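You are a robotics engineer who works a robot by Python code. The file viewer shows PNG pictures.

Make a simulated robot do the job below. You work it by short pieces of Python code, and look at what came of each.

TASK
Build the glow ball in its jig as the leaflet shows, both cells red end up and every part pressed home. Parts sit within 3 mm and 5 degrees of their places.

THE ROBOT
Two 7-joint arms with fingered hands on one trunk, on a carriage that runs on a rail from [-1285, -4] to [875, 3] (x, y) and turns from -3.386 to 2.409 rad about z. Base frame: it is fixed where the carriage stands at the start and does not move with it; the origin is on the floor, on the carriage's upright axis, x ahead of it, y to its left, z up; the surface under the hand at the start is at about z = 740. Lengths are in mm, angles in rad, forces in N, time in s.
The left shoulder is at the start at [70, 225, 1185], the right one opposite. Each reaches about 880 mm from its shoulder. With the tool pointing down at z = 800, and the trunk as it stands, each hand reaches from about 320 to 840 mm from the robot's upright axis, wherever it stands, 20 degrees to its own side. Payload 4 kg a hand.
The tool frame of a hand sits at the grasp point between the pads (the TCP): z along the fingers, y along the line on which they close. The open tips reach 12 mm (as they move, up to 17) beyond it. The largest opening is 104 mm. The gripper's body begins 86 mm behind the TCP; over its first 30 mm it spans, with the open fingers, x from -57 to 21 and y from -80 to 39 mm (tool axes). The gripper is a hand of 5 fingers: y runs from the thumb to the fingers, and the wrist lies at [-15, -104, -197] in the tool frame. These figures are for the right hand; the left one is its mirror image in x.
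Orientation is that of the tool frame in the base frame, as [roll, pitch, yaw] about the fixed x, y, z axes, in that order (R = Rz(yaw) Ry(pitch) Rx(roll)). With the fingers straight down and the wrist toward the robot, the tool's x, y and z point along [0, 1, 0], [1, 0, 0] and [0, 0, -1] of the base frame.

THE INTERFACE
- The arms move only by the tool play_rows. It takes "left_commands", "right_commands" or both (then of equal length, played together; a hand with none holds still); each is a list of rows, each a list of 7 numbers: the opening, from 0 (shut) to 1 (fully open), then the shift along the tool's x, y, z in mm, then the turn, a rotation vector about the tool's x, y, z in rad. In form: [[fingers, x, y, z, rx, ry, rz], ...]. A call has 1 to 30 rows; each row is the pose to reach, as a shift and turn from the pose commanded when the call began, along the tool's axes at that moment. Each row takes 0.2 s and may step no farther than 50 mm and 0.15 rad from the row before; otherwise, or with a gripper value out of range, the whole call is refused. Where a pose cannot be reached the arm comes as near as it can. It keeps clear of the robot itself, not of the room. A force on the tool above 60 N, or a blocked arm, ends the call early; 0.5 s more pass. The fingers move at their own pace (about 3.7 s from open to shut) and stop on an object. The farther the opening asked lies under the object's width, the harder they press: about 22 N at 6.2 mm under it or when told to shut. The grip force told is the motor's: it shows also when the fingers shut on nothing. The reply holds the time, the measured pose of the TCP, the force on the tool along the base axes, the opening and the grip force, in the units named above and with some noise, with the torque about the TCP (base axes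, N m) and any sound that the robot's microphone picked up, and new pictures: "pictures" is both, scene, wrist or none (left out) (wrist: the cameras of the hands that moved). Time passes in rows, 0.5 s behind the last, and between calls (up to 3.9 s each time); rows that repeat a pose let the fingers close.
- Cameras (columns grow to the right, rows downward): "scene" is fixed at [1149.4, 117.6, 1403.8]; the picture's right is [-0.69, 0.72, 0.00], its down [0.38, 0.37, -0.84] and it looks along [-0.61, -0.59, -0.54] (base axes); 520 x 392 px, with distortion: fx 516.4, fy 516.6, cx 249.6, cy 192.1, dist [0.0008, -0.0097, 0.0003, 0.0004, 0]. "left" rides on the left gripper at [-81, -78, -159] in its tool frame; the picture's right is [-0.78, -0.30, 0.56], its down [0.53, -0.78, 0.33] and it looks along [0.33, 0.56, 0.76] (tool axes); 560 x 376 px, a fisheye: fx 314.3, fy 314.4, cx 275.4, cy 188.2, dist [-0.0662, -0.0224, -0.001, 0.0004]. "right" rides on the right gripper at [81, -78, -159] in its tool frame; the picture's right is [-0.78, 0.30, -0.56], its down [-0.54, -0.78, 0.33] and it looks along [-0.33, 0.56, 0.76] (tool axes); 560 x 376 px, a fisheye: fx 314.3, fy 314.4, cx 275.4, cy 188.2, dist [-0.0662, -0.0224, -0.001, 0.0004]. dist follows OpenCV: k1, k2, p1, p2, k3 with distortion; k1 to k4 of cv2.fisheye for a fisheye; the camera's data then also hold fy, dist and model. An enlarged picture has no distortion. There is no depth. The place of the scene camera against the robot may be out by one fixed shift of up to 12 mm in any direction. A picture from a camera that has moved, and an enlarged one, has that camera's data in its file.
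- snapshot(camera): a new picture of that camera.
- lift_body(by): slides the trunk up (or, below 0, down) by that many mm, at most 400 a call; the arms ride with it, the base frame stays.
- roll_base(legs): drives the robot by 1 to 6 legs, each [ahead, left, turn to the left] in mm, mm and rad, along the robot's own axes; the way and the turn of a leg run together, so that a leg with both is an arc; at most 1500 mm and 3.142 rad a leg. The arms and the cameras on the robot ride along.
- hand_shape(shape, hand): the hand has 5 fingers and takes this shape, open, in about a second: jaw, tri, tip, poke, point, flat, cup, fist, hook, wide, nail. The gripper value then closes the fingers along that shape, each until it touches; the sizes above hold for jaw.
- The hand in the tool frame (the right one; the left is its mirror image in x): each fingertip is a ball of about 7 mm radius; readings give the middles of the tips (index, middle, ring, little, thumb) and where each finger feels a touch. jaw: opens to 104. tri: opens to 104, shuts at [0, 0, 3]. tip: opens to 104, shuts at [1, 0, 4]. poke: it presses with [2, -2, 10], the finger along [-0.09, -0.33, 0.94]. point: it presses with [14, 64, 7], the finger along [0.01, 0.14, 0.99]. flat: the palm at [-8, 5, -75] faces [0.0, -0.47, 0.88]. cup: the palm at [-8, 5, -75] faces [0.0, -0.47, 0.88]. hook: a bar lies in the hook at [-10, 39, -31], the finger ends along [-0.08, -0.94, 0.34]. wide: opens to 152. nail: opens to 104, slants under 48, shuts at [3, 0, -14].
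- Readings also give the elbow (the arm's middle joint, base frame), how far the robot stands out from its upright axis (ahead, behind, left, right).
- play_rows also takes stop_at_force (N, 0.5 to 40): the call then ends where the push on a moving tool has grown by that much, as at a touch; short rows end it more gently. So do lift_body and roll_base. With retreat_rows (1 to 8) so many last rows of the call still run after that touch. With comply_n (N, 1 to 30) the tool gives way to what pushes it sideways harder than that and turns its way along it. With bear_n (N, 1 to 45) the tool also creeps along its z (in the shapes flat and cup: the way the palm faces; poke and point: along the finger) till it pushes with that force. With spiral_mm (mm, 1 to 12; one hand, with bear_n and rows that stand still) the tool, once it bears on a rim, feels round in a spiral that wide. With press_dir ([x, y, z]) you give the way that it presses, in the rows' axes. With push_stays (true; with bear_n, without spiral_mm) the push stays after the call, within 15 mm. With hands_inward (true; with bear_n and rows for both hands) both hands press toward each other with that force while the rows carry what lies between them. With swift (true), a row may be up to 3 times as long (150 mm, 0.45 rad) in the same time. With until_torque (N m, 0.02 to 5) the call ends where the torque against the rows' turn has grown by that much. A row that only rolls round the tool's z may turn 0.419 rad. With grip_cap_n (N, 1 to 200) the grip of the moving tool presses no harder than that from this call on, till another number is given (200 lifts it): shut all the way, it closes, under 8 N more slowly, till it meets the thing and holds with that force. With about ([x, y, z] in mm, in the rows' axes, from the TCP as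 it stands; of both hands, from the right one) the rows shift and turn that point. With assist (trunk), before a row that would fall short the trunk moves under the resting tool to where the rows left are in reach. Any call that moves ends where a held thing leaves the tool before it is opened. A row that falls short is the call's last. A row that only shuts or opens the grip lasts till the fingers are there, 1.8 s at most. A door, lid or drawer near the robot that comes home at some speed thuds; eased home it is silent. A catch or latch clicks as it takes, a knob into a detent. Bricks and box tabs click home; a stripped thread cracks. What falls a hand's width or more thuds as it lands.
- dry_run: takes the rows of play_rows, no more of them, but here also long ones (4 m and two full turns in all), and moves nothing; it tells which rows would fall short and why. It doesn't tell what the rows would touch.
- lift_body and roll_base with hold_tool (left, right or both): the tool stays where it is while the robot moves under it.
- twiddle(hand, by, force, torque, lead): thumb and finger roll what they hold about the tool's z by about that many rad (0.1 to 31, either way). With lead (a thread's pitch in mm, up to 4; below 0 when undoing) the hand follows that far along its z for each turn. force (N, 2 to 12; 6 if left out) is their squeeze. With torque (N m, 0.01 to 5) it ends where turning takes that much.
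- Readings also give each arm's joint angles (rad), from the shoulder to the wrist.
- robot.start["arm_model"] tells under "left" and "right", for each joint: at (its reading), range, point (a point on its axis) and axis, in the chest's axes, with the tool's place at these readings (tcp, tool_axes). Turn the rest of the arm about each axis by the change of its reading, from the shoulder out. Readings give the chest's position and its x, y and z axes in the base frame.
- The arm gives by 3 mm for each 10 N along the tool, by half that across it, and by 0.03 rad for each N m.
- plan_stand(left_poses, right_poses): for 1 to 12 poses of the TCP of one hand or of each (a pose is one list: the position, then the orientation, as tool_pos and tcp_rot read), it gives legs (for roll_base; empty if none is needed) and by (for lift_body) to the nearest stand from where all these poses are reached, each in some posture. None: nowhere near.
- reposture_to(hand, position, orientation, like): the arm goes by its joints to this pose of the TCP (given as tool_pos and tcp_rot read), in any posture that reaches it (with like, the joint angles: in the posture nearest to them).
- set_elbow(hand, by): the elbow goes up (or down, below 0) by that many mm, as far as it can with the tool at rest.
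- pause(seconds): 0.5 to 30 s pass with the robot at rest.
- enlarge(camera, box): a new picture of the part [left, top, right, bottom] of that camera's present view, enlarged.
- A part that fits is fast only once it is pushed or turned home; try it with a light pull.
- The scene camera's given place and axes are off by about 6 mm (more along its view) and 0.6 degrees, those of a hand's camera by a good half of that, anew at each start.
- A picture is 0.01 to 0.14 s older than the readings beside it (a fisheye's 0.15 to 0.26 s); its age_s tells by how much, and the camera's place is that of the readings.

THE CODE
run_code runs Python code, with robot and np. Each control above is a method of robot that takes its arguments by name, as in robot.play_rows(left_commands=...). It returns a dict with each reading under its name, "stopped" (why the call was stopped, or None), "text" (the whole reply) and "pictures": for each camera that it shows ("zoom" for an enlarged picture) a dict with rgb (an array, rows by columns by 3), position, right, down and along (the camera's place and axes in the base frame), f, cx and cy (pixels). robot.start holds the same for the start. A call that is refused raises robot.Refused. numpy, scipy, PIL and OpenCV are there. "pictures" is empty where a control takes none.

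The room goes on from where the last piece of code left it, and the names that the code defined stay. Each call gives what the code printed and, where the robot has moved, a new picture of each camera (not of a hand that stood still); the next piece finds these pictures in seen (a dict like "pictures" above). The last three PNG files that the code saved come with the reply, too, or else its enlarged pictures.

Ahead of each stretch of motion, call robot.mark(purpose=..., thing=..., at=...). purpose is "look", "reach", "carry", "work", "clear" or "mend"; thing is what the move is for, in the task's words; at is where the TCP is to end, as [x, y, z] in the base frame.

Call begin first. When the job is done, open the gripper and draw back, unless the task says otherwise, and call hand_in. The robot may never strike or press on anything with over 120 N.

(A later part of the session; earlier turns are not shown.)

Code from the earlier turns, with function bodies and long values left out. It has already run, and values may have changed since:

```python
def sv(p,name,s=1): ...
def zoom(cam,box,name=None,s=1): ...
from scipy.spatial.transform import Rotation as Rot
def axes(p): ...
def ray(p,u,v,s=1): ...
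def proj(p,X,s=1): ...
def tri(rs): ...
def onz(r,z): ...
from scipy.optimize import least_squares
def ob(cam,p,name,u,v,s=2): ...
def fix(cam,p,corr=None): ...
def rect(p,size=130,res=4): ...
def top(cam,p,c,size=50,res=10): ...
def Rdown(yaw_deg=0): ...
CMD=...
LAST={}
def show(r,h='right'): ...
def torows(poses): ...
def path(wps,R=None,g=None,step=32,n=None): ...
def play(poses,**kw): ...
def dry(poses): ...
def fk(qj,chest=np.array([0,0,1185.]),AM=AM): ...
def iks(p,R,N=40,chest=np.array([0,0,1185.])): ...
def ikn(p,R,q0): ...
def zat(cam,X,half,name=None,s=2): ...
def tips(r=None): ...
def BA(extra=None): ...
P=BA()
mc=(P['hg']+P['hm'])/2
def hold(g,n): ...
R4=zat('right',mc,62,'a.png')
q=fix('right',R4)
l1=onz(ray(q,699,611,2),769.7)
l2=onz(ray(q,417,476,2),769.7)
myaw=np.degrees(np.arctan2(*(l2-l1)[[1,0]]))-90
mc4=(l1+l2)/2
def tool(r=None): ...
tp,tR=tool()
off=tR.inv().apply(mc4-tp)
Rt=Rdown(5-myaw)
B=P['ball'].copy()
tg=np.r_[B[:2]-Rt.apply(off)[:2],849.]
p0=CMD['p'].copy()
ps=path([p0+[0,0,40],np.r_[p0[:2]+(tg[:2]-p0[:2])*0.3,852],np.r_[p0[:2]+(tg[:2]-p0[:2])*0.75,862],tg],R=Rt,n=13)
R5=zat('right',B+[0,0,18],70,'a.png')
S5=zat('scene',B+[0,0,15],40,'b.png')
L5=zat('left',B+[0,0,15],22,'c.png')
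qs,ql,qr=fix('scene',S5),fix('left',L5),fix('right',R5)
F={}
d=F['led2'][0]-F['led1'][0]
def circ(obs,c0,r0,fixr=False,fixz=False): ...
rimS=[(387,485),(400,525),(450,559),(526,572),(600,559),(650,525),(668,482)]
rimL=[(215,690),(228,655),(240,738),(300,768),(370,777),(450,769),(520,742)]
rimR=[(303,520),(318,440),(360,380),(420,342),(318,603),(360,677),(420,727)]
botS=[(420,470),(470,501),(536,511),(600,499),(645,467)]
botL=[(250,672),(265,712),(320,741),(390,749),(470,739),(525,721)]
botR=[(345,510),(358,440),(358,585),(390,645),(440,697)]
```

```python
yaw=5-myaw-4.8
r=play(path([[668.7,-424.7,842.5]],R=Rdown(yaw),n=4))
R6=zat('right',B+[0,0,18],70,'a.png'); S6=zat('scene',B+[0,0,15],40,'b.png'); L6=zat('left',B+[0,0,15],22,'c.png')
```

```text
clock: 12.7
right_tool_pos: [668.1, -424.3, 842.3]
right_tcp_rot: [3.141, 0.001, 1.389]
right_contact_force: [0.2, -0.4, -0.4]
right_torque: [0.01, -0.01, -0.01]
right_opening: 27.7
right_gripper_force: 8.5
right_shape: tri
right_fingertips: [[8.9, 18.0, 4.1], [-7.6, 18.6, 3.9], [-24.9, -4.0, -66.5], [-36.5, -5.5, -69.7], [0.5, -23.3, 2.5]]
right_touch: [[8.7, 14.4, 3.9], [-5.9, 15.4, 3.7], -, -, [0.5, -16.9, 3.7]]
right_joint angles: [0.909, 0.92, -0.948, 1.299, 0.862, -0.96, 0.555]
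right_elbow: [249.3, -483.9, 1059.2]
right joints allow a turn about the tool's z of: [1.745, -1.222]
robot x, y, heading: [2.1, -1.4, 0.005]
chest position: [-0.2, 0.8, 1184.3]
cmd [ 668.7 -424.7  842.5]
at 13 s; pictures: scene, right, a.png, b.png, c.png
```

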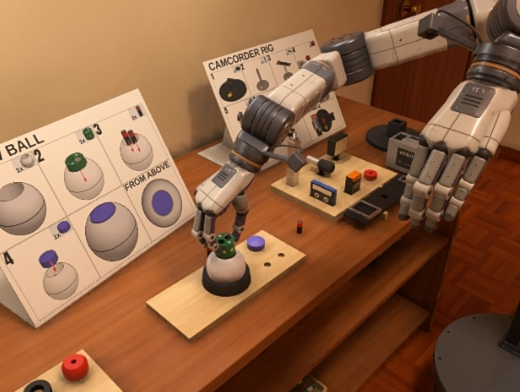

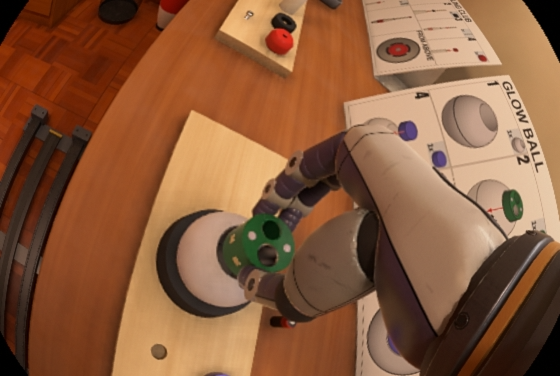

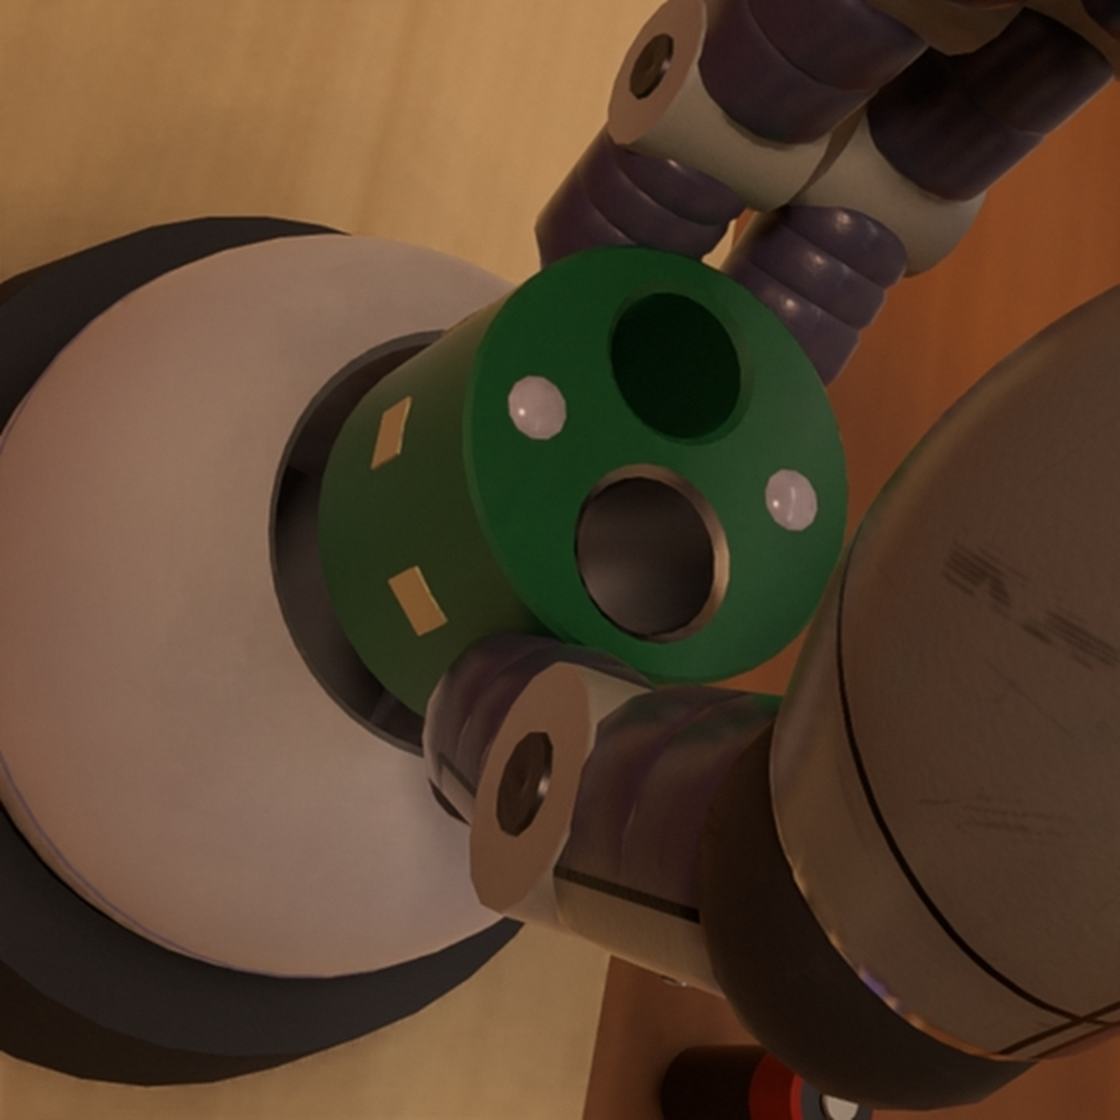

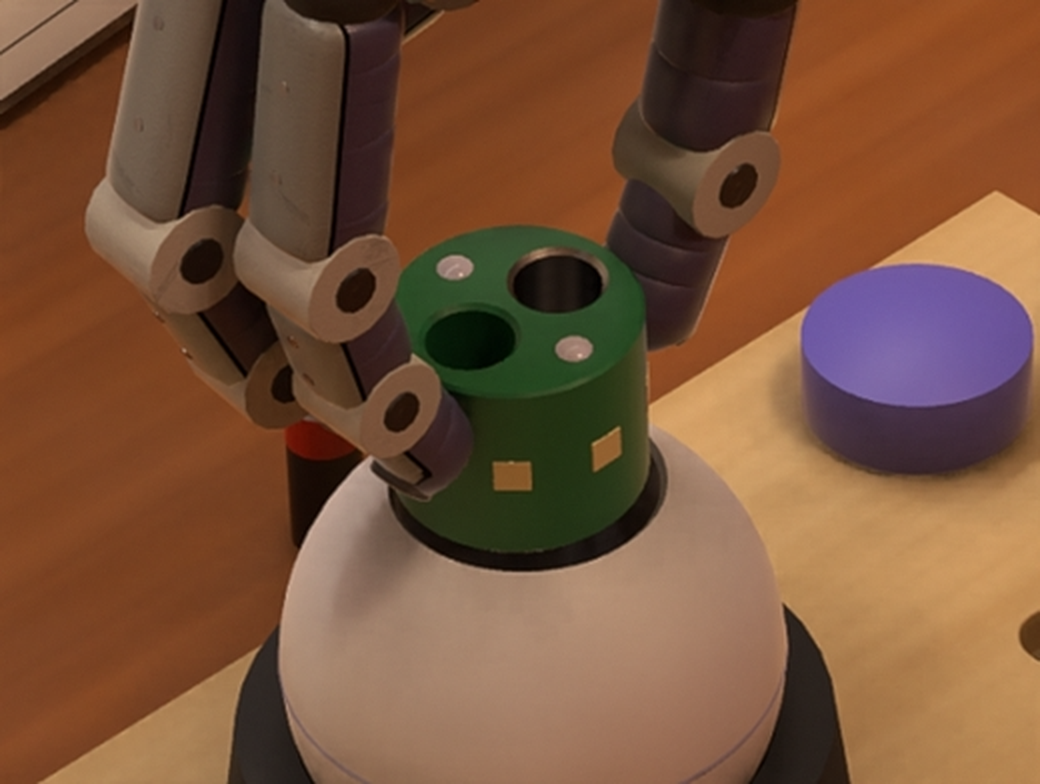

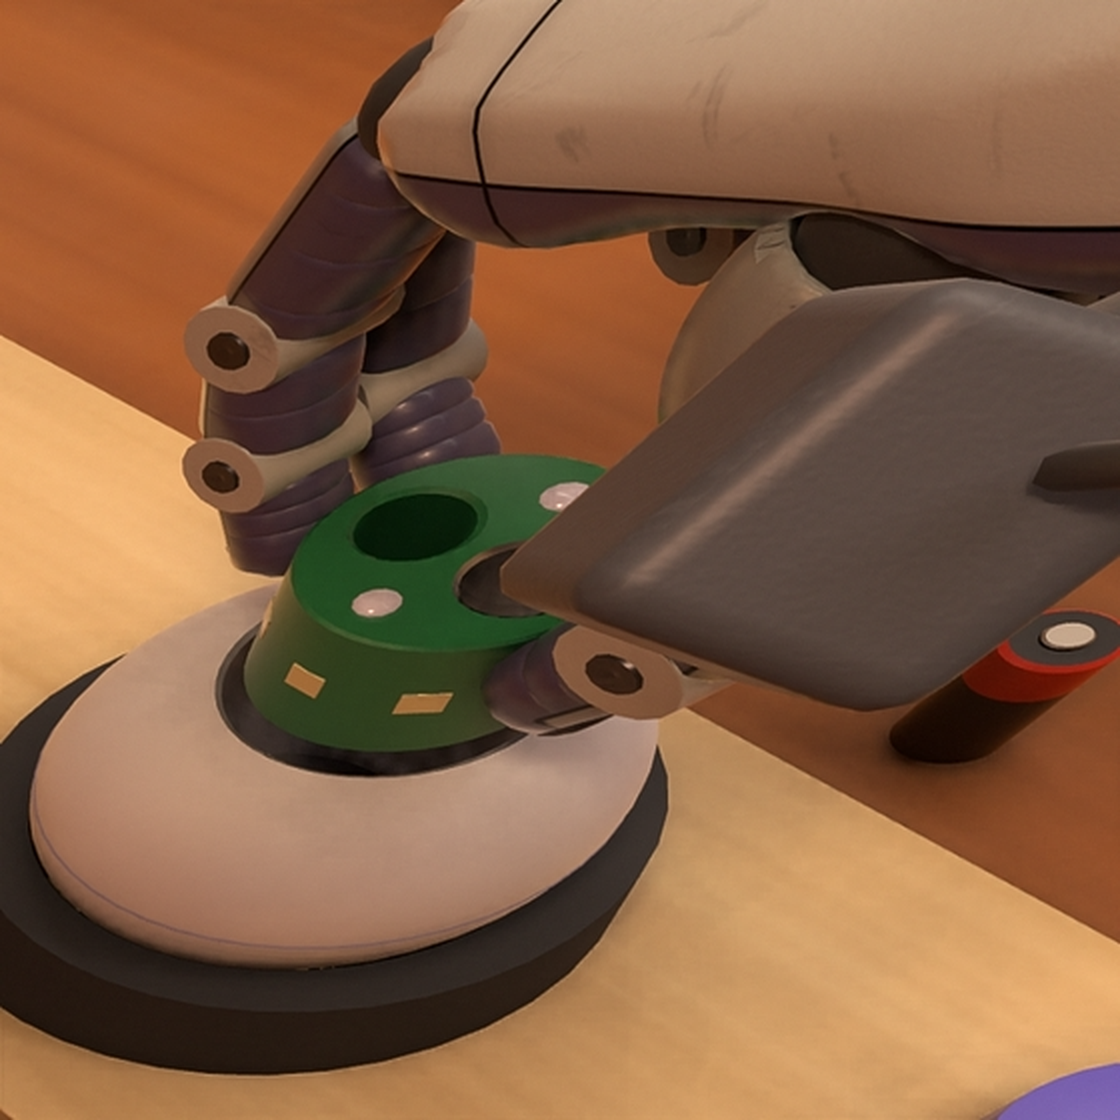

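```python
qs,ql,qr=fix('scene',S6),fix('left',L6),fix('right',R6)
for n,a,b,c in [('led1',(454,268),(567,496),(791,499)),('led2',(574,349),(377,603),(538,407)),('hg',(470,336),(417,524),(682,365)),('hm',(558,280),None,(653,552))]:
    F[n]=tri([ray(qs,*a,2),ray(qr,*c,2)]+([ray(ql,*b,2)] if b else [])); print(n,F[n])
d=F['led2'][0]-F['led1'][0]; print('yaw',np.degrees(np.arctan2(d[1],d[0]))-90, (F['led2'][0]+F['led1'][0])/2)
rimR=[(269,525),(285,440),(330,377),(400,338),(285,615),(335,697),(400,747)]
print('rim',circ([(qs,rimS),(ql,rimL),(qr,rimR)],B,19.3),circ([(qr,rimR)],B,19.7,True,True))
botS=[(400,505),(450,538),(525,551),(590,538),(635,505)]
botL=[(244,678),(260,715),(315,743),(385,751),(460,743),(505,729)]
botR=[(320,520),(333,450),(333,595),(365,655),(415,707)]
print('bot',circ([(qs,botS),(ql,botL),(qr,botR)],B+[0,0,3],17.8,True))
```

```text
led1 (array([ 667.4, -435. ,  849.6]), [0.2, 0.4, 0.6])
led2 (array([ 667.4, -410.9,  848.5]), [0.2, 0.5, 0.6])
hg (array([ 675.5, -423. ,  848.6]), [0.1, 0.4, 0.5])
hm (array([ 659.3, -422.4,  849.5]), [0.0, 0.0])
yaw 0.0 [ 667.4  -422.95  849.05]
rim (array([ 665.75, -422.75,  817.58,   19.9 ]), np.float64(0.85)) (array([ 666.02, -422.2 ,  816.89,   19.7 ]), np.float64(0.3))
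bot (array([ 666.44, -424.22,  819.23,   17.8 ]), np.float64(0.6))
at 13 s; pictures: none, as the robot has not moved
```

```python
x,y=667.6,-424.2
ps=[(0.0,np.array([x,y,z]),CMD['R']) for z in (841,838.5,836,833.5,831,828.5,826.5)]
r=play(ps,stop_at_force=6)
R7=zat('right',B+[0,0,8],70,'a.png',1.5); S7=zat('scene',B+[0,0,15],40,'b.png')
```

```text
clock: 14.5
right_tool_pos: [667.0, -424.1, 828.2]
right_tcp_rot: [3.139, 0.001, 1.389]
right_contact_force: [0.4, 0.5, 1.2]
right_torque: [-0.01, -0.04, -0.01]
right_opening: 27.8
right_gripper_force: 8.6
right_shape: tri
right_fingertips: [[8.9, 18.0, 4.1], [-9.6, 18.5, 3.4], [-24.9, -4.0, -66.5], [-36.5, -5.5, -69.7], [0.5, -23.3, 2.5]]
right_touch: [[7.6, 14.1, 3.9], [-6.9, 13.7, 6.5], -, -, [0.8, -17.8, 3.1]]
right_joint angles: [0.887, 0.909, -0.951, 1.285, 0.846, -0.932, 0.562]
right_elbow: [250.9, -485.6, 1053.2]
right joints allow a turn about the tool's z of: [1.745, -1.222]
robot x, y, heading: [2.1, -1.4, 0.005]
chest position: [-0.3, 1.0, 1184.3]
cmd [ 667.6 -424.2  826.5]
at 15 s; pictures: scene, right, a.png, b.png
```

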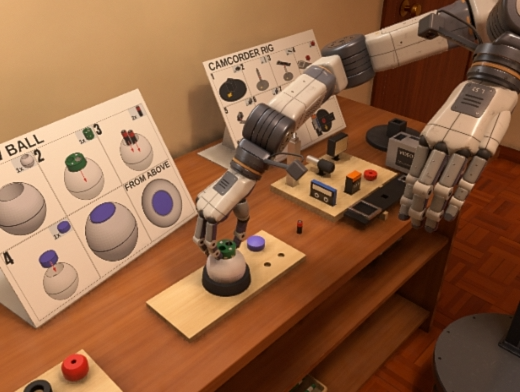

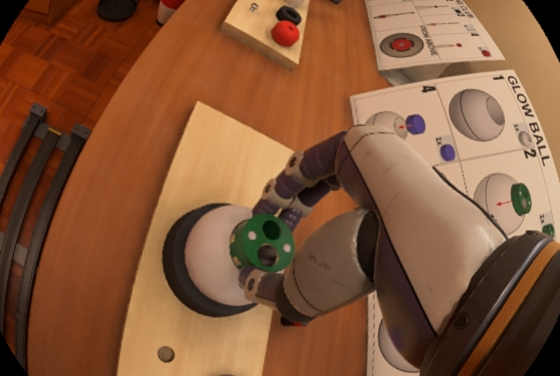

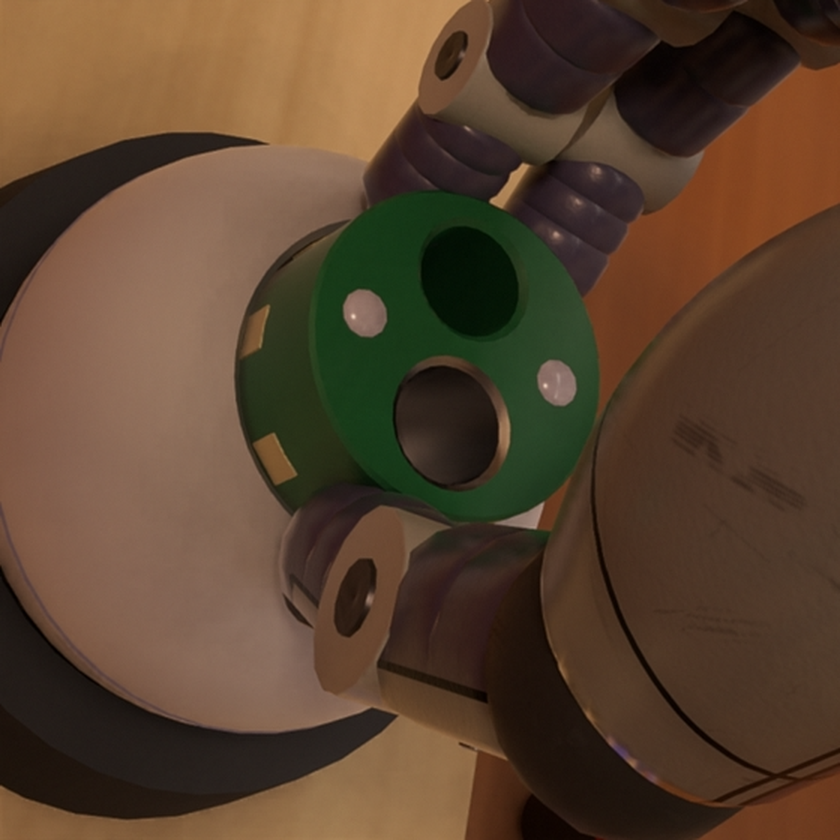

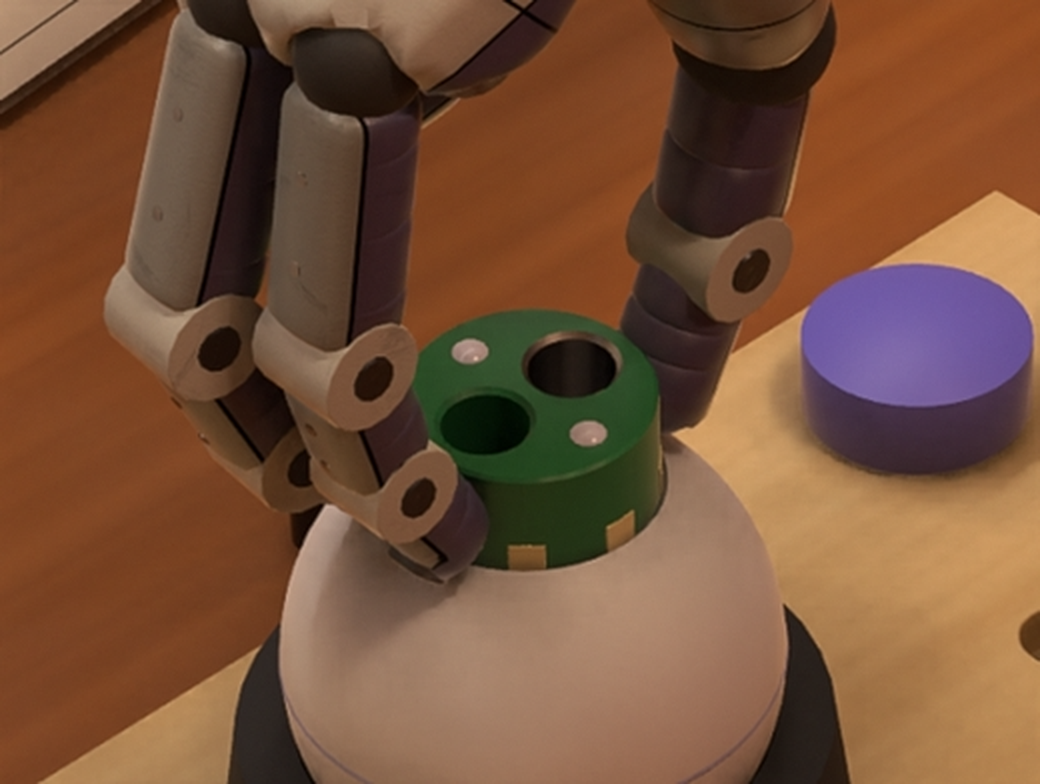

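```python
robot.mark(purpose='clear',thing='green light module',at=[667,-424,862])
ps=hold(0.46,1)+path([[667,-424,862]],g=0.46,n=4)
r=play(ps)
R8=zat('right',B+[0,0,0],50,'a.png'); S8=zat('scene',B+[0,0,15],40,'b.png'); L8=zat('left',B,18,'c.png')
```

```text
clock: 16.7
right_tool_pos: [666.9, -423.9, 862.1]
right_tcp_rot: [3.141, 0.003, 1.389]
right_contact_force: [-0.5, -0.2, 0.1]
right_torque: [-0.03, -0.01, -0.02]
right_opening: 48.5
right_gripper_force: 0.1
right_shape: tri
right_fingertips: [[8.0, 30.9, 3.8], [-9.3, 30.9, 3.0], [-24.6, -6.5, -56.0], [-36.5, -7.4, -62.3], [-0.3, -31.5, 2.7]]
right_joint angles: [0.925, 0.935, -0.929, 1.337, 0.871, -1.009, 0.555]
right_elbow: [248.9, -488.3, 1065.5]
right joints allow a turn about the tool's z of: [1.92, -1.396]
robot x, y, heading: [2.1, -1.4, 0.005]
chest position: [-0.2, 1.0, 1184.3]
cmd [ 667. -424.  862.]
at 17 s; pictures: scene, right, a.png, b.png, c.png
```

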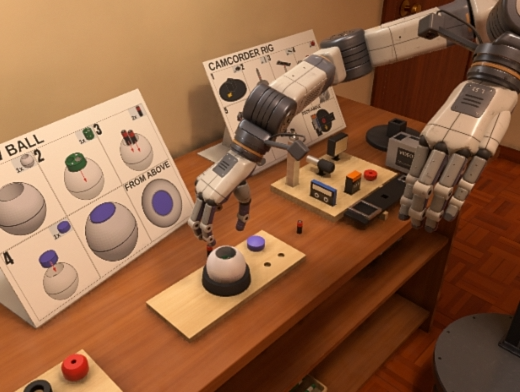

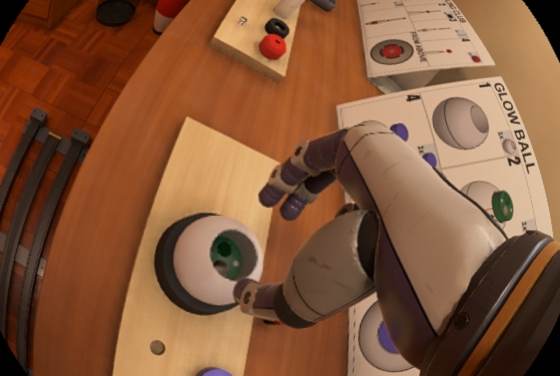

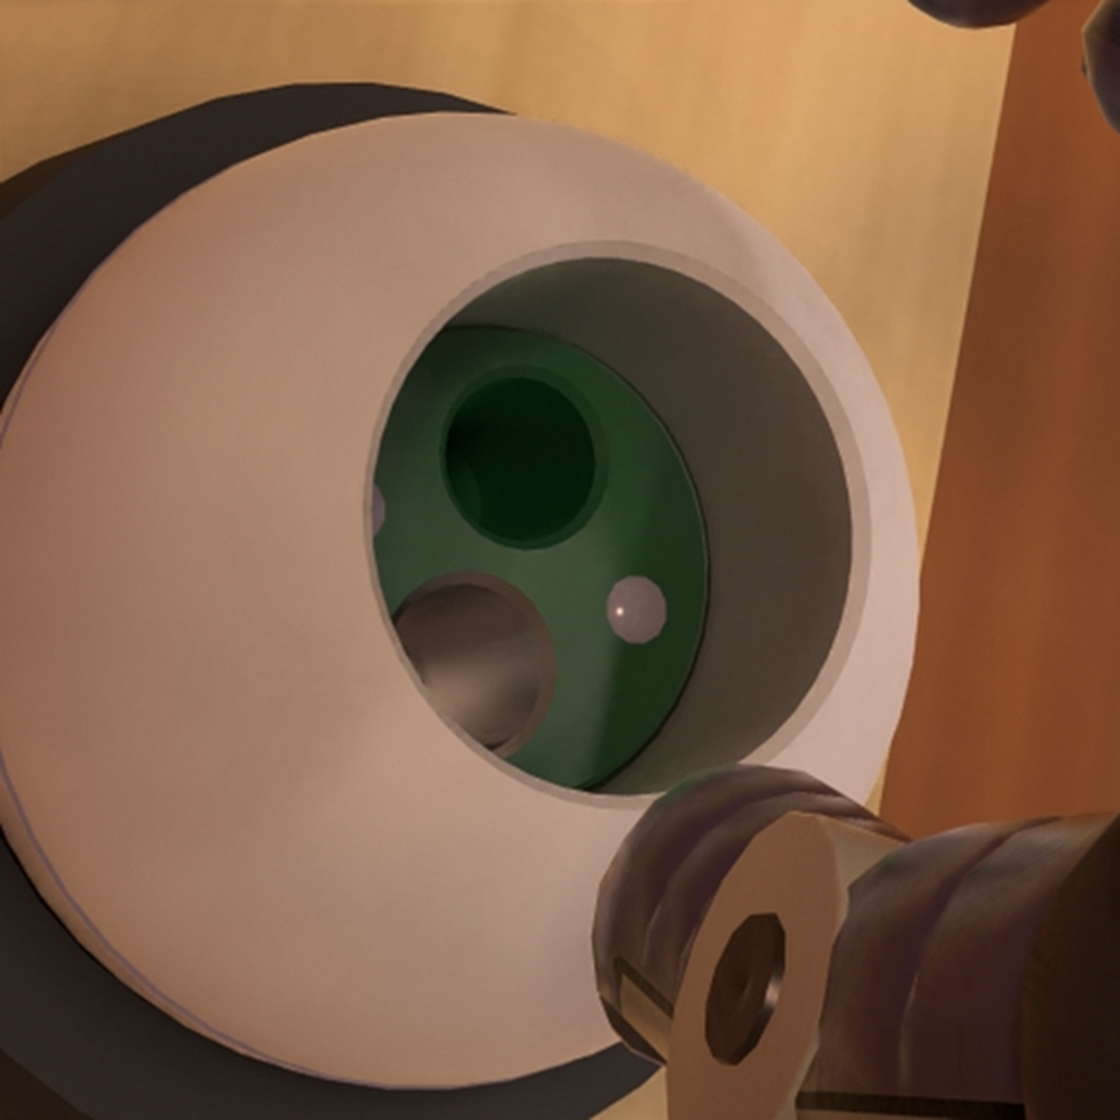

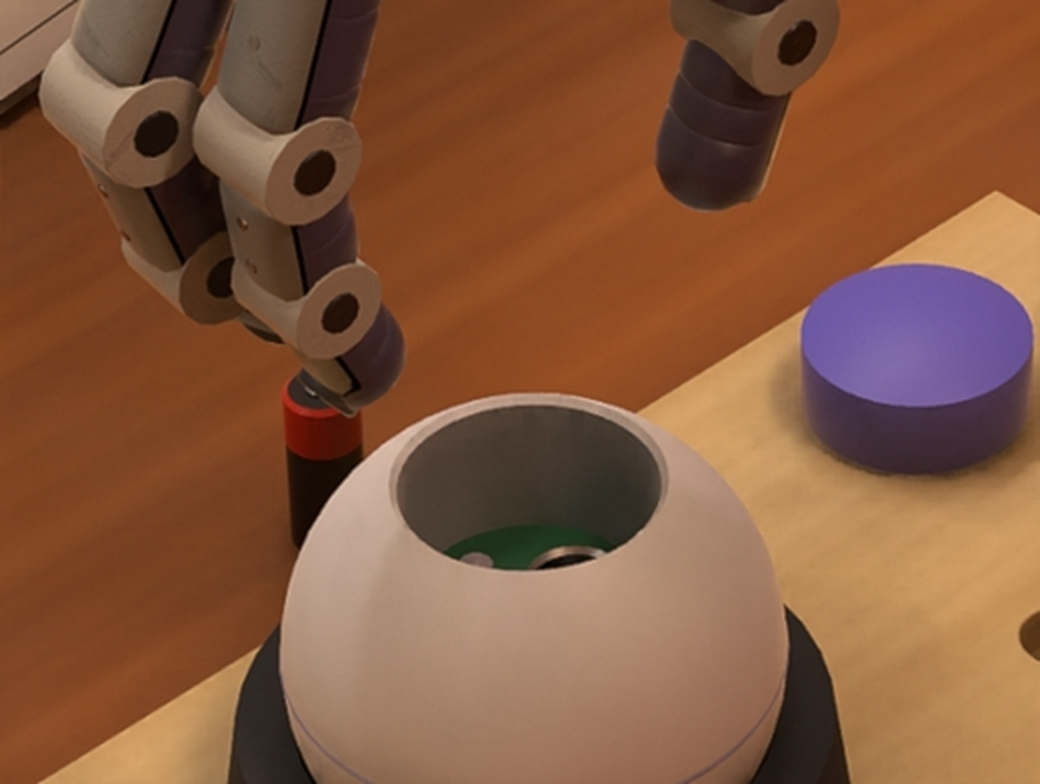

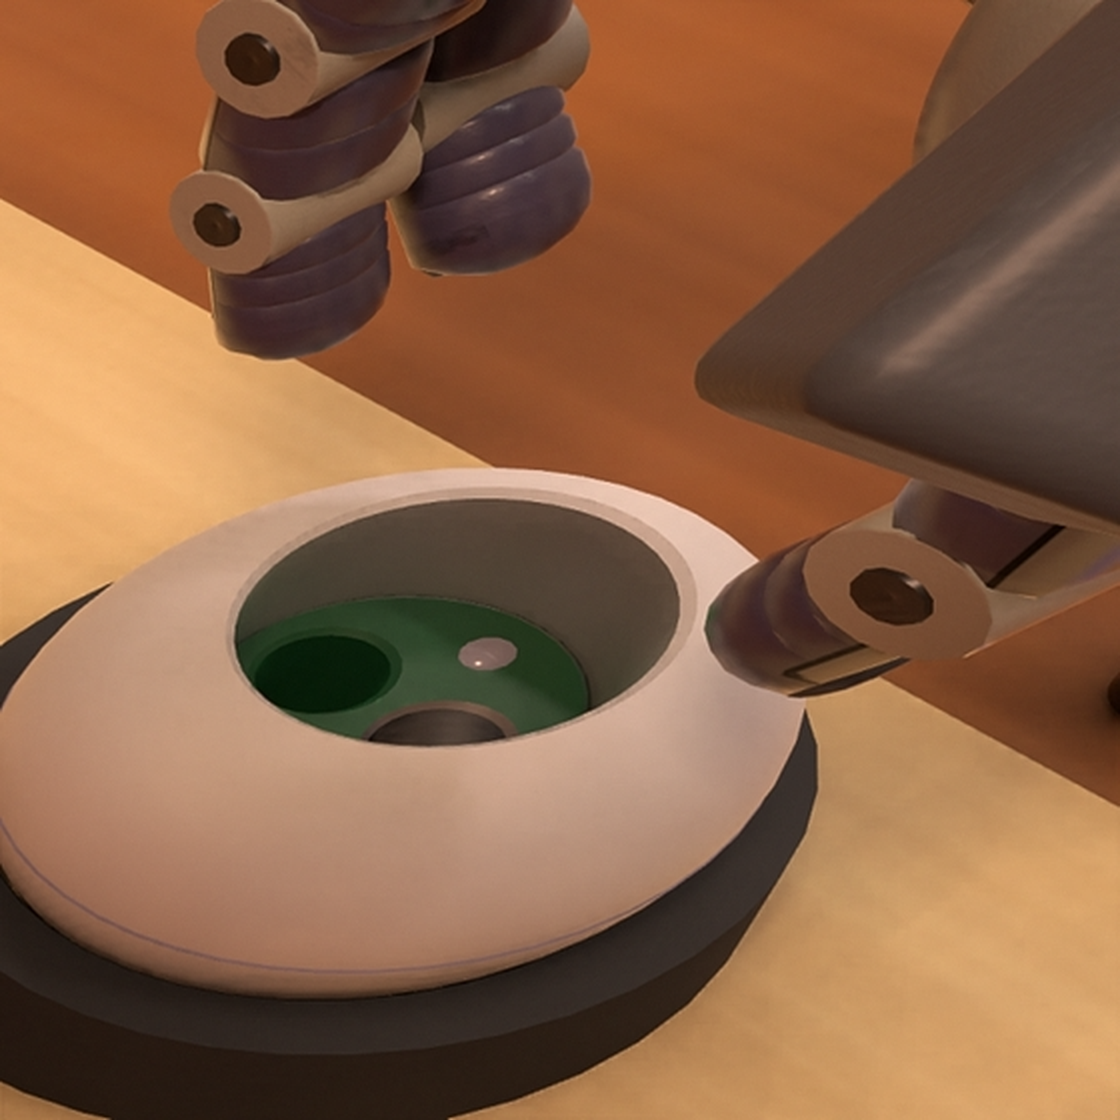

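```python
qs,ql,qr=fix('scene',S8),fix('left',L8),fix('right',R8)
rimS8=rimS+[(420,428),(470,401),(530,393),(590,402),(640,430)]
rimL8=[(228,640),(260,570),(350,512),(490,487),(620,510),(690,570),(697,605),(650,680),(550,730),(430,746),(320,729),(250,690)]
rimR8=[(364,510),(385,400),(460,292),(540,250),(610,241),(700,257),(790,325),(855,435),(872,540),(850,660),(790,750),(620,809),(530,785),(440,710),(385,615)]
print('rim',circ([(qs,rimS8),(ql,rimL8)],B,19.3),circ([(qs,rimS8),(ql,rimL8),(qr,rimR8)],B,19.3))
for q,pp in ((qs,rimS8),(ql,rimL8),(qr,rimR8)): print(circ([(q,pp)],[665,-423,817],19.5,False,True))
print('led1',tri([ray(qs,475,563,2),ray(ql,488,654,2),ray(qr,636.5,609,2)]))
print('hg',tri([ray(ql,322,671,2),ray(qr,524,458,2)]))
for z in (797,798,799): print(onz(ray(qr,524,458,2),z),onz(ray(qr,470,668,2),z),onz(ray(qr,636.5,609,2),z))
robot.mark(purpose='work',thing='green light module (press home)',at=[667,-425,805])
r=robot.hand_shape(shape='poke',hand='right'); show(r)
S9=zat('scene',B+[0,0,60],70,'b.png'); L9=zat('left',B+[0,0,50],30,'c.png')
```

```text
rim (array([ 665.55, -423.27,  816.99,   19.63]), np.float64(0.78)) (array([ 665.99, -423.98,  817.02,   19.86]), np.float64(1.51))
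(array([ 665.62, -423.48,  817.  ,   19.8 ]), np.float64(0.51))
(array([ 665.45, -423.04,  817.  ,   19.44]), np.float64(0.26))
(array([ 666.5 , -425.17,  817.  ,   20.23]), np.float64(0.28))
led1 (array([ 665.7, -435.8,  795.2]), [0.4, 0.9, 1.2])
hg (array([ 677.8, -429.2,  784.4]), [0.3, 0.3])
[ 674.19 -424.13  797.  ] [ 657.65 -423.94  797.  ] [ 665.73 -436.3   797.  ]
[ 673.88 -423.73  798.  ] [ 657.41 -423.54  798.  ] [ 665.45 -435.84  798.  ]
[ 673.57 -423.32  799.  ] [ 657.17 -423.14  799.  ] [ 665.18 -435.38  799.  ]
clock: 18.3
right_tool_pos: [667.0, -423.9, 862.0]
right_tcp_rot: [3.141, 0.003, 1.389]
right_contact_force: [-0.7, 1.0, -0.5]
right_torque: [-0.01, 0.0, 0.02]
right_opening: 0.0
right_gripper_force: 0.0
right_shape: poke
right_fingertips: [[2.0, 3.0, 4.3], [-8.9, -2.9, -42.3], [-24.5, -7.3, -53.0], [-37.1, -10.1, -55.1], [12.0, 0.0, -36.8]]
right_joint angles: [0.925, 0.935, -0.929, 1.337, 0.871, -1.007, 0.555]
right_elbow: [248.9, -488.3, 1065.5]
robot x, y, heading: [2.1, -1.4, 0.005]
chest position: [-0.3, 0.9, 1184.3]
at 18 s; pictures: scene, right, b.png, c.png
```

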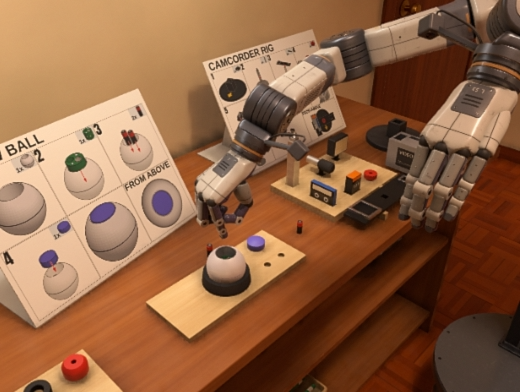

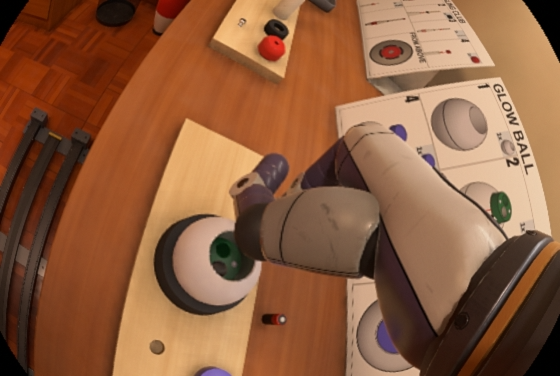

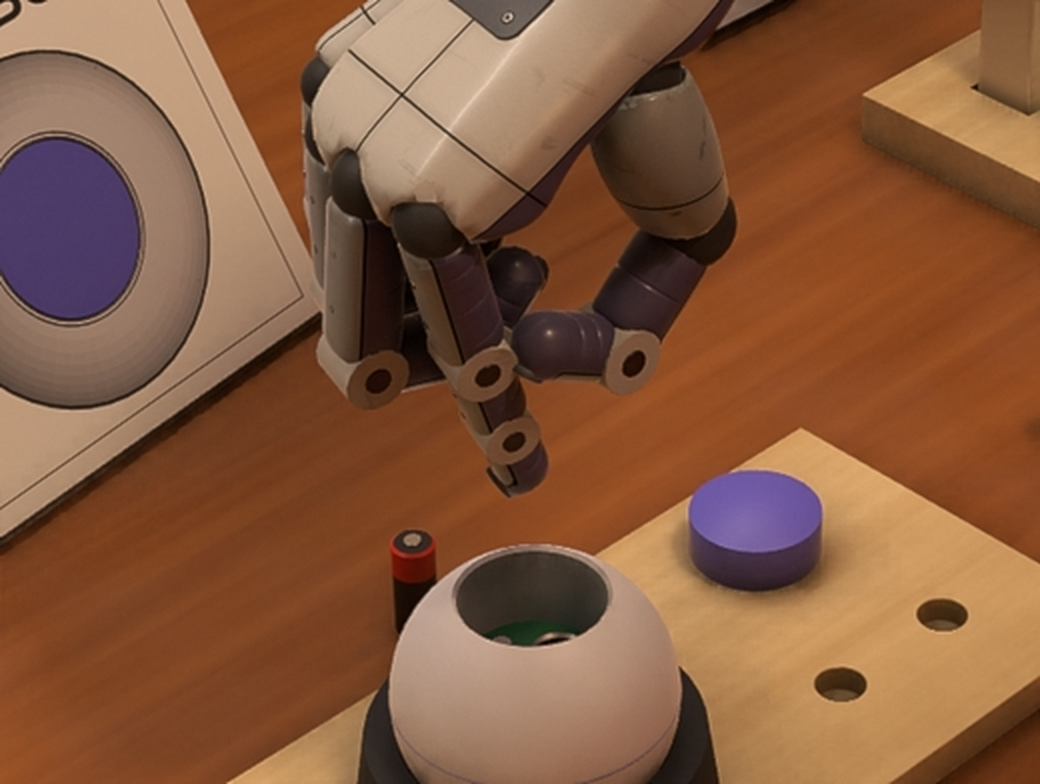

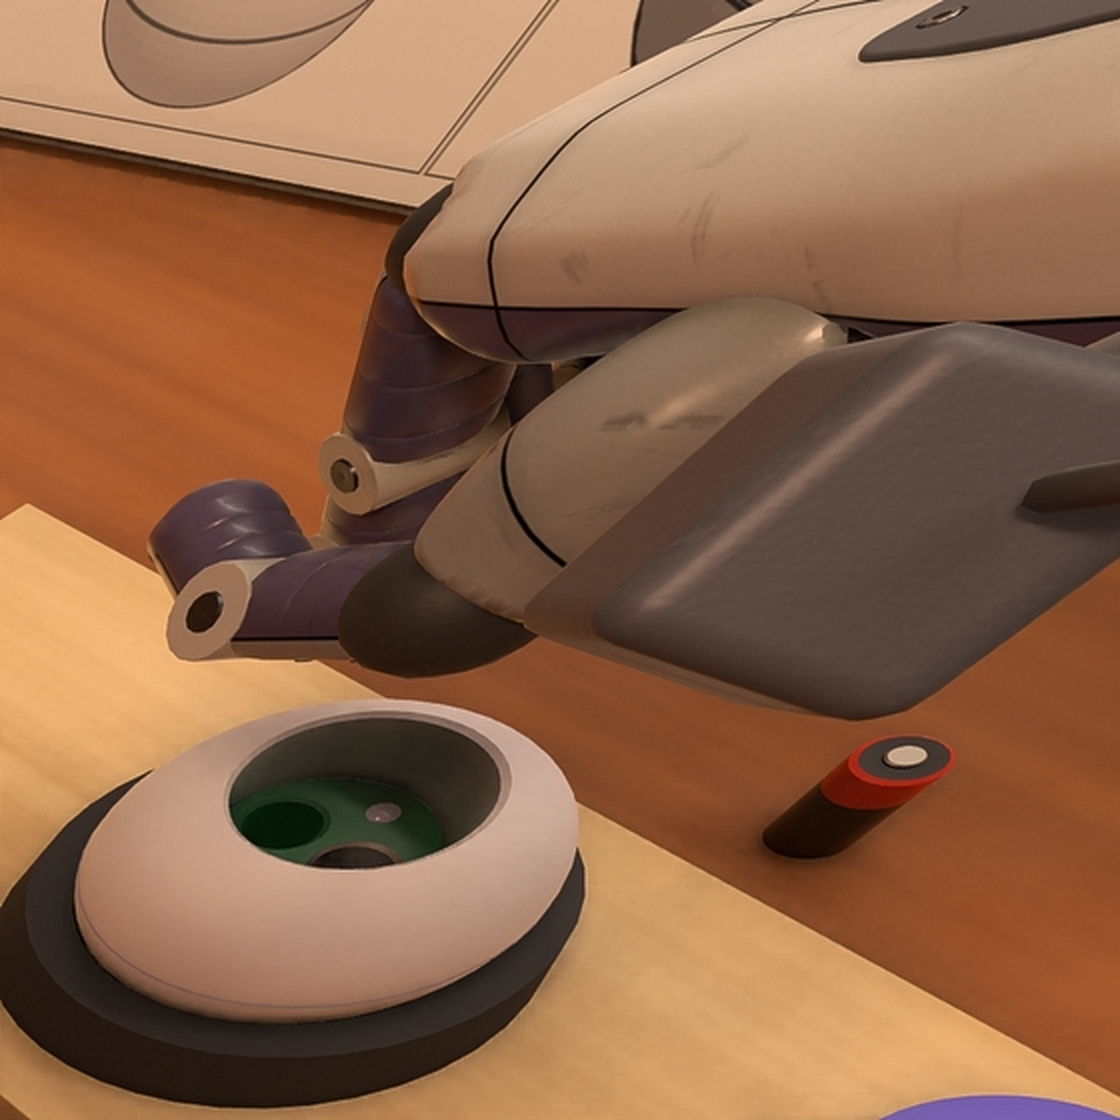

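```python
R9=zat('right',B,50)
print('led1 s+l',tri([ray(qs,475,563,2),ray(ql,488,654,2)]))
B=np.array([665.55,-423.3,817.0])
fd=np.array([-0.09,-0.33,0.94]);fd/=np.linalg.norm(fd)
def Rpoke(R0):
    a=R0.apply(fd); ax=np.cross(a,[0,0,-1]); return Rot.from_rotvec(ax/np.linalg.norm(ax)*np.arcsin(np.linalg.norm(ax)))*R0
RP=Rpoke(CMD['R']); PT=np.array([2,2.5,4.0])
def poke_tcp(tipc,R=None): return np.array(tipc,float)-(R or RP).apply(PT)
CMD['g']=0.0
ps=path([poke_tcp([B[0],B[1],828])],R=RP,n=6)
dry(ps+[(0,poke_tcp([B[0],B[1],792]),RP)])
```

```text
led1 s+l (array([ 665.5, -435.2,  795.1]), [0.3, 0.3])
every row is in reach
right fingertips at the last pose, as now bent (base frame): [[666.0, -423.0, 792.0], [643.0, -434.0, 832.0], [633.0, -450.0, 840.0], [628.0, -462.0, 840.0], [651.0, -415.0, 831.0]]
at 18 s; pictures: scene, 088_zoom.png
```

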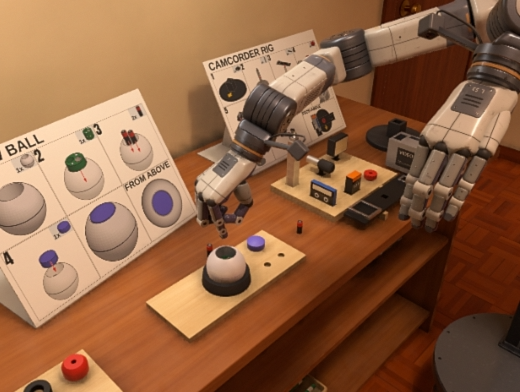

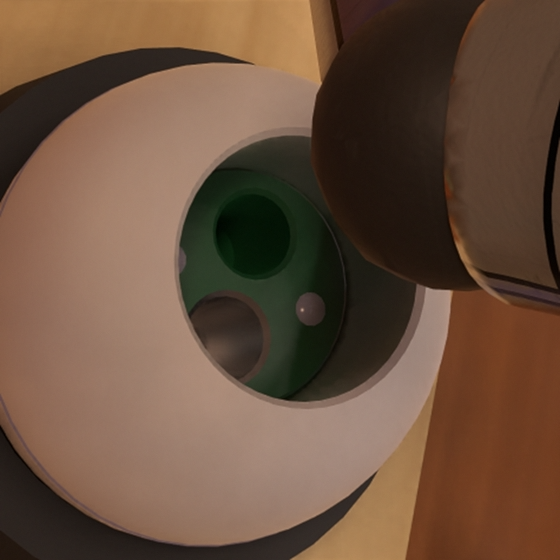

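```python
px,py=B[0],B[1]+3
r=play(path([poke_tcp([px,py,835]),poke_tcp([px,py,816])],R=RP,n=8))
r=play([(0,poke_tcp([px,py,z]),RP) for z in (812,808,805,803,801.5,800,798.5,797)],stop_at_force=4)
print(tips()[0])
S9=zat('scene',B+[0,0,20],50,'b.png'); R10=zat('right',B,60,'a.png',1.5)
```

```text
clock: 20.3
right_tool_pos: [661.5, -421.9, 819.7]
right_tcp_rot: [2.807, -0.092, 1.404]
right_contact_force: [-0.1, -0.3, 0.9]
right_torque: [0.0, -0.01, 0.03]
right_opening: 0.0
right_gripper_force: 0.0
right_shape: poke
right_fingertips: [[2.5, -0.5, 1.7], [-9.0, -3.8, -47.2], [-25.5, -7.1, -55.6], [-37.3, -10.4, -61.6], [5.6, -3.1, -41.2]]
right_joint angles: [0.593, 1.0, -0.812, 1.473, 0.436, -0.574, 0.951]
right_elbow: [190.9, -504.4, 1029.5]
right joints allow a turn about the tool's z of: [2.793, -0.349]
robot x, y, heading: [2.1, -1.4, 0.005]
chest position: [-0.2, 0.9, 1184.3]
cmd [ 661.54 -421.9   818.75]
clock: 22.5
right_tool_pos: [659.6, -421.0, 802.6]
right_tcp_rot: [2.805, -0.092, 1.403]
right_contact_force: [0.5, -0.5, 2.4]
right_torque: [0.0, -0.04, -0.02]
right_opening: 0.0
right_gripper_force: 0.0
right_shape: poke
right_fingertips: [[2.3, 0.6, 2.5], [-9.0, -3.8, -47.2], [-25.5, -7.1, -55.6], [-37.3, -10.4, -61.6], [5.6, -3.1, -41.2]]
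right_touch: [[2.4, 2.9, 10.2], -, -, -, -]
right_joint angles: [0.585, 0.981, -0.831, 1.436, 0.394, -0.536, 0.984]
right_elbow: [192.0, -497.2, 1023.5]
right joints allow a turn about the tool's z of: [2.793, -0.349]
robot x, y, heading: [2.1, -1.4, 0.005]
chest position: [-0.7, 1.1, 1184.5]
heard: snap
cmd [ 661.54 -421.9   799.75]
[ 661.39 -418.78  800.66]
at 22 s; pictures: scene, right, b.png, a.png
```

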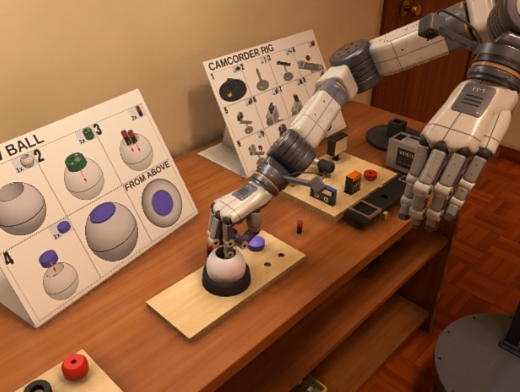

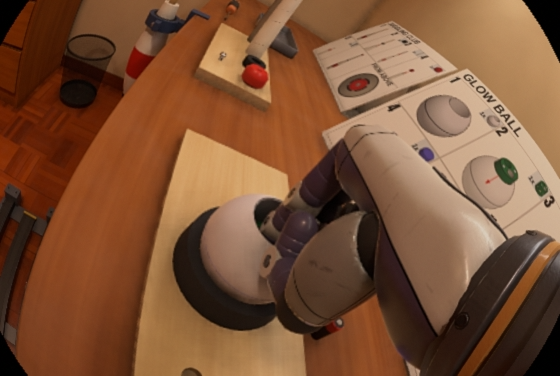

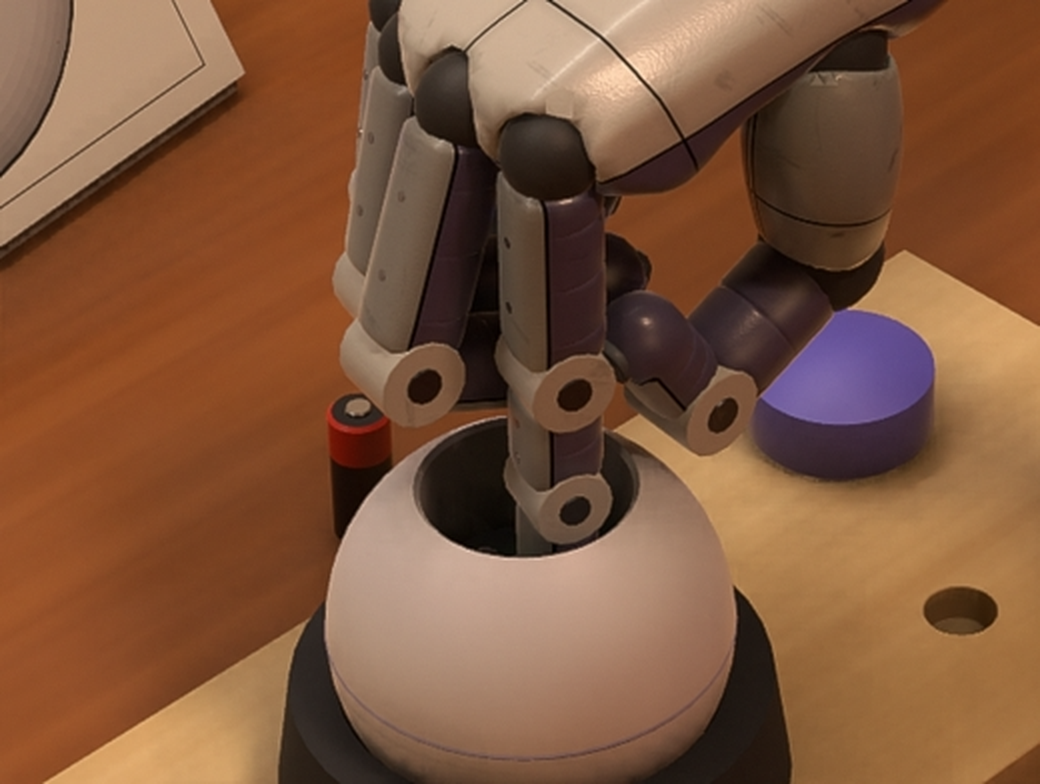

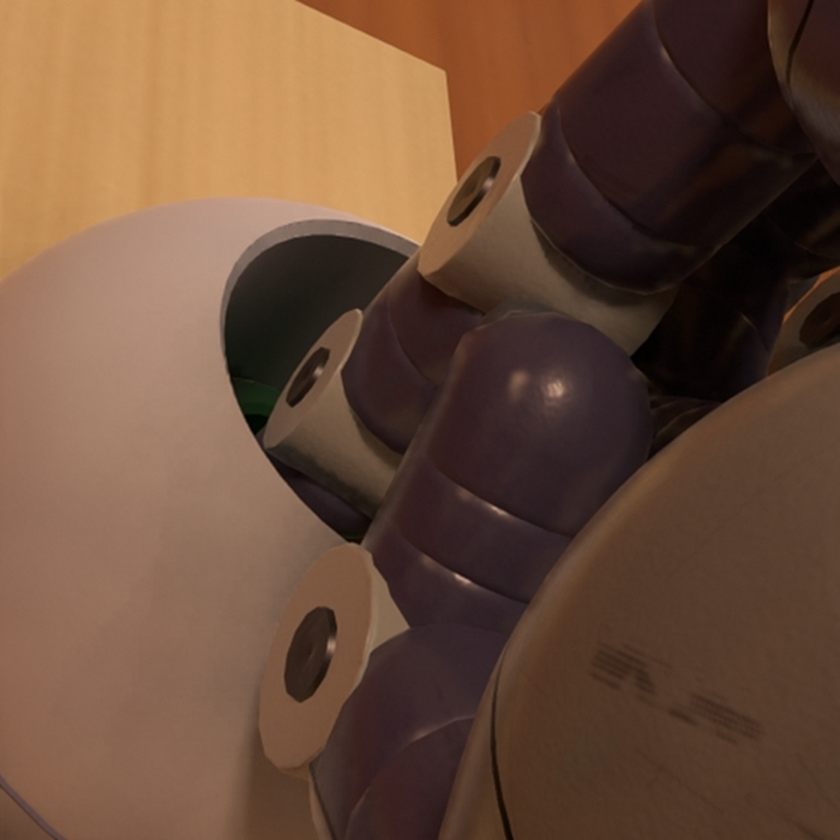

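```python
p=CMD['p']+[2,0,0]
r=play([(0,p,RP)]*5,bear_n=15)
def touches(r=None):
    r=r or LAST; tp,tR=tool(r)
    return [tp+tR.apply(t) for t in r.get('right_touch',[]) if isinstance(t,(list,tuple))]
print(tips()[0],r.get('right_touch'),touches())
```

```text
** resync None
clock: 23.9
right_tool_pos: [661.5, -422.8, 800.4]
right_tcp_rot: [2.796, -0.093, 1.403]
right_contact_force: [-2.5, -0.4, 14.6]
right_mean force: [-2.54, -0.28, 12.74]
right_torque: [0.01, -0.07, 0.03]
right_opening: 0.0
right_gripper_force: 0.0
right_shape: poke
right_fingertips: [[1.9, -0.8, 2.3], [-9.0, -3.8, -47.2], [-25.5, -7.1, -55.6], [-37.3, -10.4, -61.6], [5.6, -3.1, -41.2]]
right_touch: [[1.0, 1.3, 9.3], -, -, -, -]
right_joint angles: [0.581, 0.97, -0.826, 1.417, 0.384, -0.52, 0.984]
right_elbow: [192.6, -496.3, 1022.9]
right joints allow a turn about the tool's z of: [2.618, -0.349]
robot x, y, heading: [2.1, -1.4, 0.005]
chest position: [-2.7, 2.0, 1184.9]
cmd [ 661.5 -422.8  800.4]
[ 661.88 -420.72  798.15] [[1.0, 1.3, 9.3], None, None, None, None] [array([ 666.11, -421.79,  792.22])]
at 24 s; pictures: scene
```

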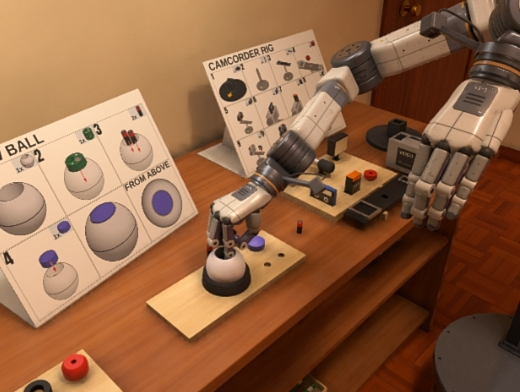

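```python
robot.mark(purpose='clear',thing='green light module',at=[664,-429,860])
r=play(path([CMD['p']+[0,0,30],[664,-429,860]],R=Rdown(0),n=7))
robot.mark(purpose='reach',thing='first cell',at=[633,-507,770])
r=robot.hand_shape(shape='tip',hand='right'); show(r); CMD['g']=1.0
R11=zat('right',B,45,'a.png'); S11=zat('scene',B+[0,0,0],26,'b.png'); L11=zat('left',B,16,'c.png')
R11a=zat('right',P['cellA'],30); R11j=zat('right',P['jh1'],25)
```

```text
clock: 25.7
right_tool_pos: [665.9, -427.5, 849.8]
right_tcp_rot: [3.139, -0.003, 1.572]
right_contact_force: [0.4, -0.2, 1.0]
right_torque: [0.0, 0.0, 0.03]
right_opening: 0.0
right_gripper_force: 0.1
right_shape: poke
right_fingertips: [[2.9, -0.3, 3.1], [-9.0, -3.8, -47.2], [-25.5, -7.1, -55.6], [-37.3, -10.4, -61.6], [5.6, -3.1, -41.2]]
right_joint angles: [0.963, 0.97, -1.025, 1.278, 1.075, -0.871, 0.295]
right_elbow: [245.6, -496.0, 1074.9]
right joints allow a turn about the tool's z of: [2.094, -1.047]
robot x, y, heading: [2.1, -1.4, 0.005]
chest position: [-0.3, 0.0, 1184.6]
cmd [ 664. -429.  860.]
clock: 26.6
right_tool_pos: [666.0, -427.5, 849.8]
right_tcp_rot: [3.139, -0.003, 1.57]
right_contact_force: [0.5, 0.1, -0.4]
right_torque: [0.01, 0.01, 0.04]
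right_opening: 97.2
right_gripper_force: 0.1
right_shape: tip
right_fingertips: [[-0.7, 57.0, 3.4], [-9.0, -3.8, -47.2], [-24.9, -6.6, -55.7], [-37.3, -10.4, -61.6], [0.9, -56.2, 3.4]]
right_joint angles: [0.963, 0.97, -1.025, 1.278, 1.073, -0.871, 0.297]
right_elbow: [245.6, -496.0, 1074.9]
robot x, y, heading: [2.1, -1.4, 0.005]
chest position: [-0.3, 0.1, 1184.6]
at 29 s; pictures: scene, right, a.png, b.png, c.png
```

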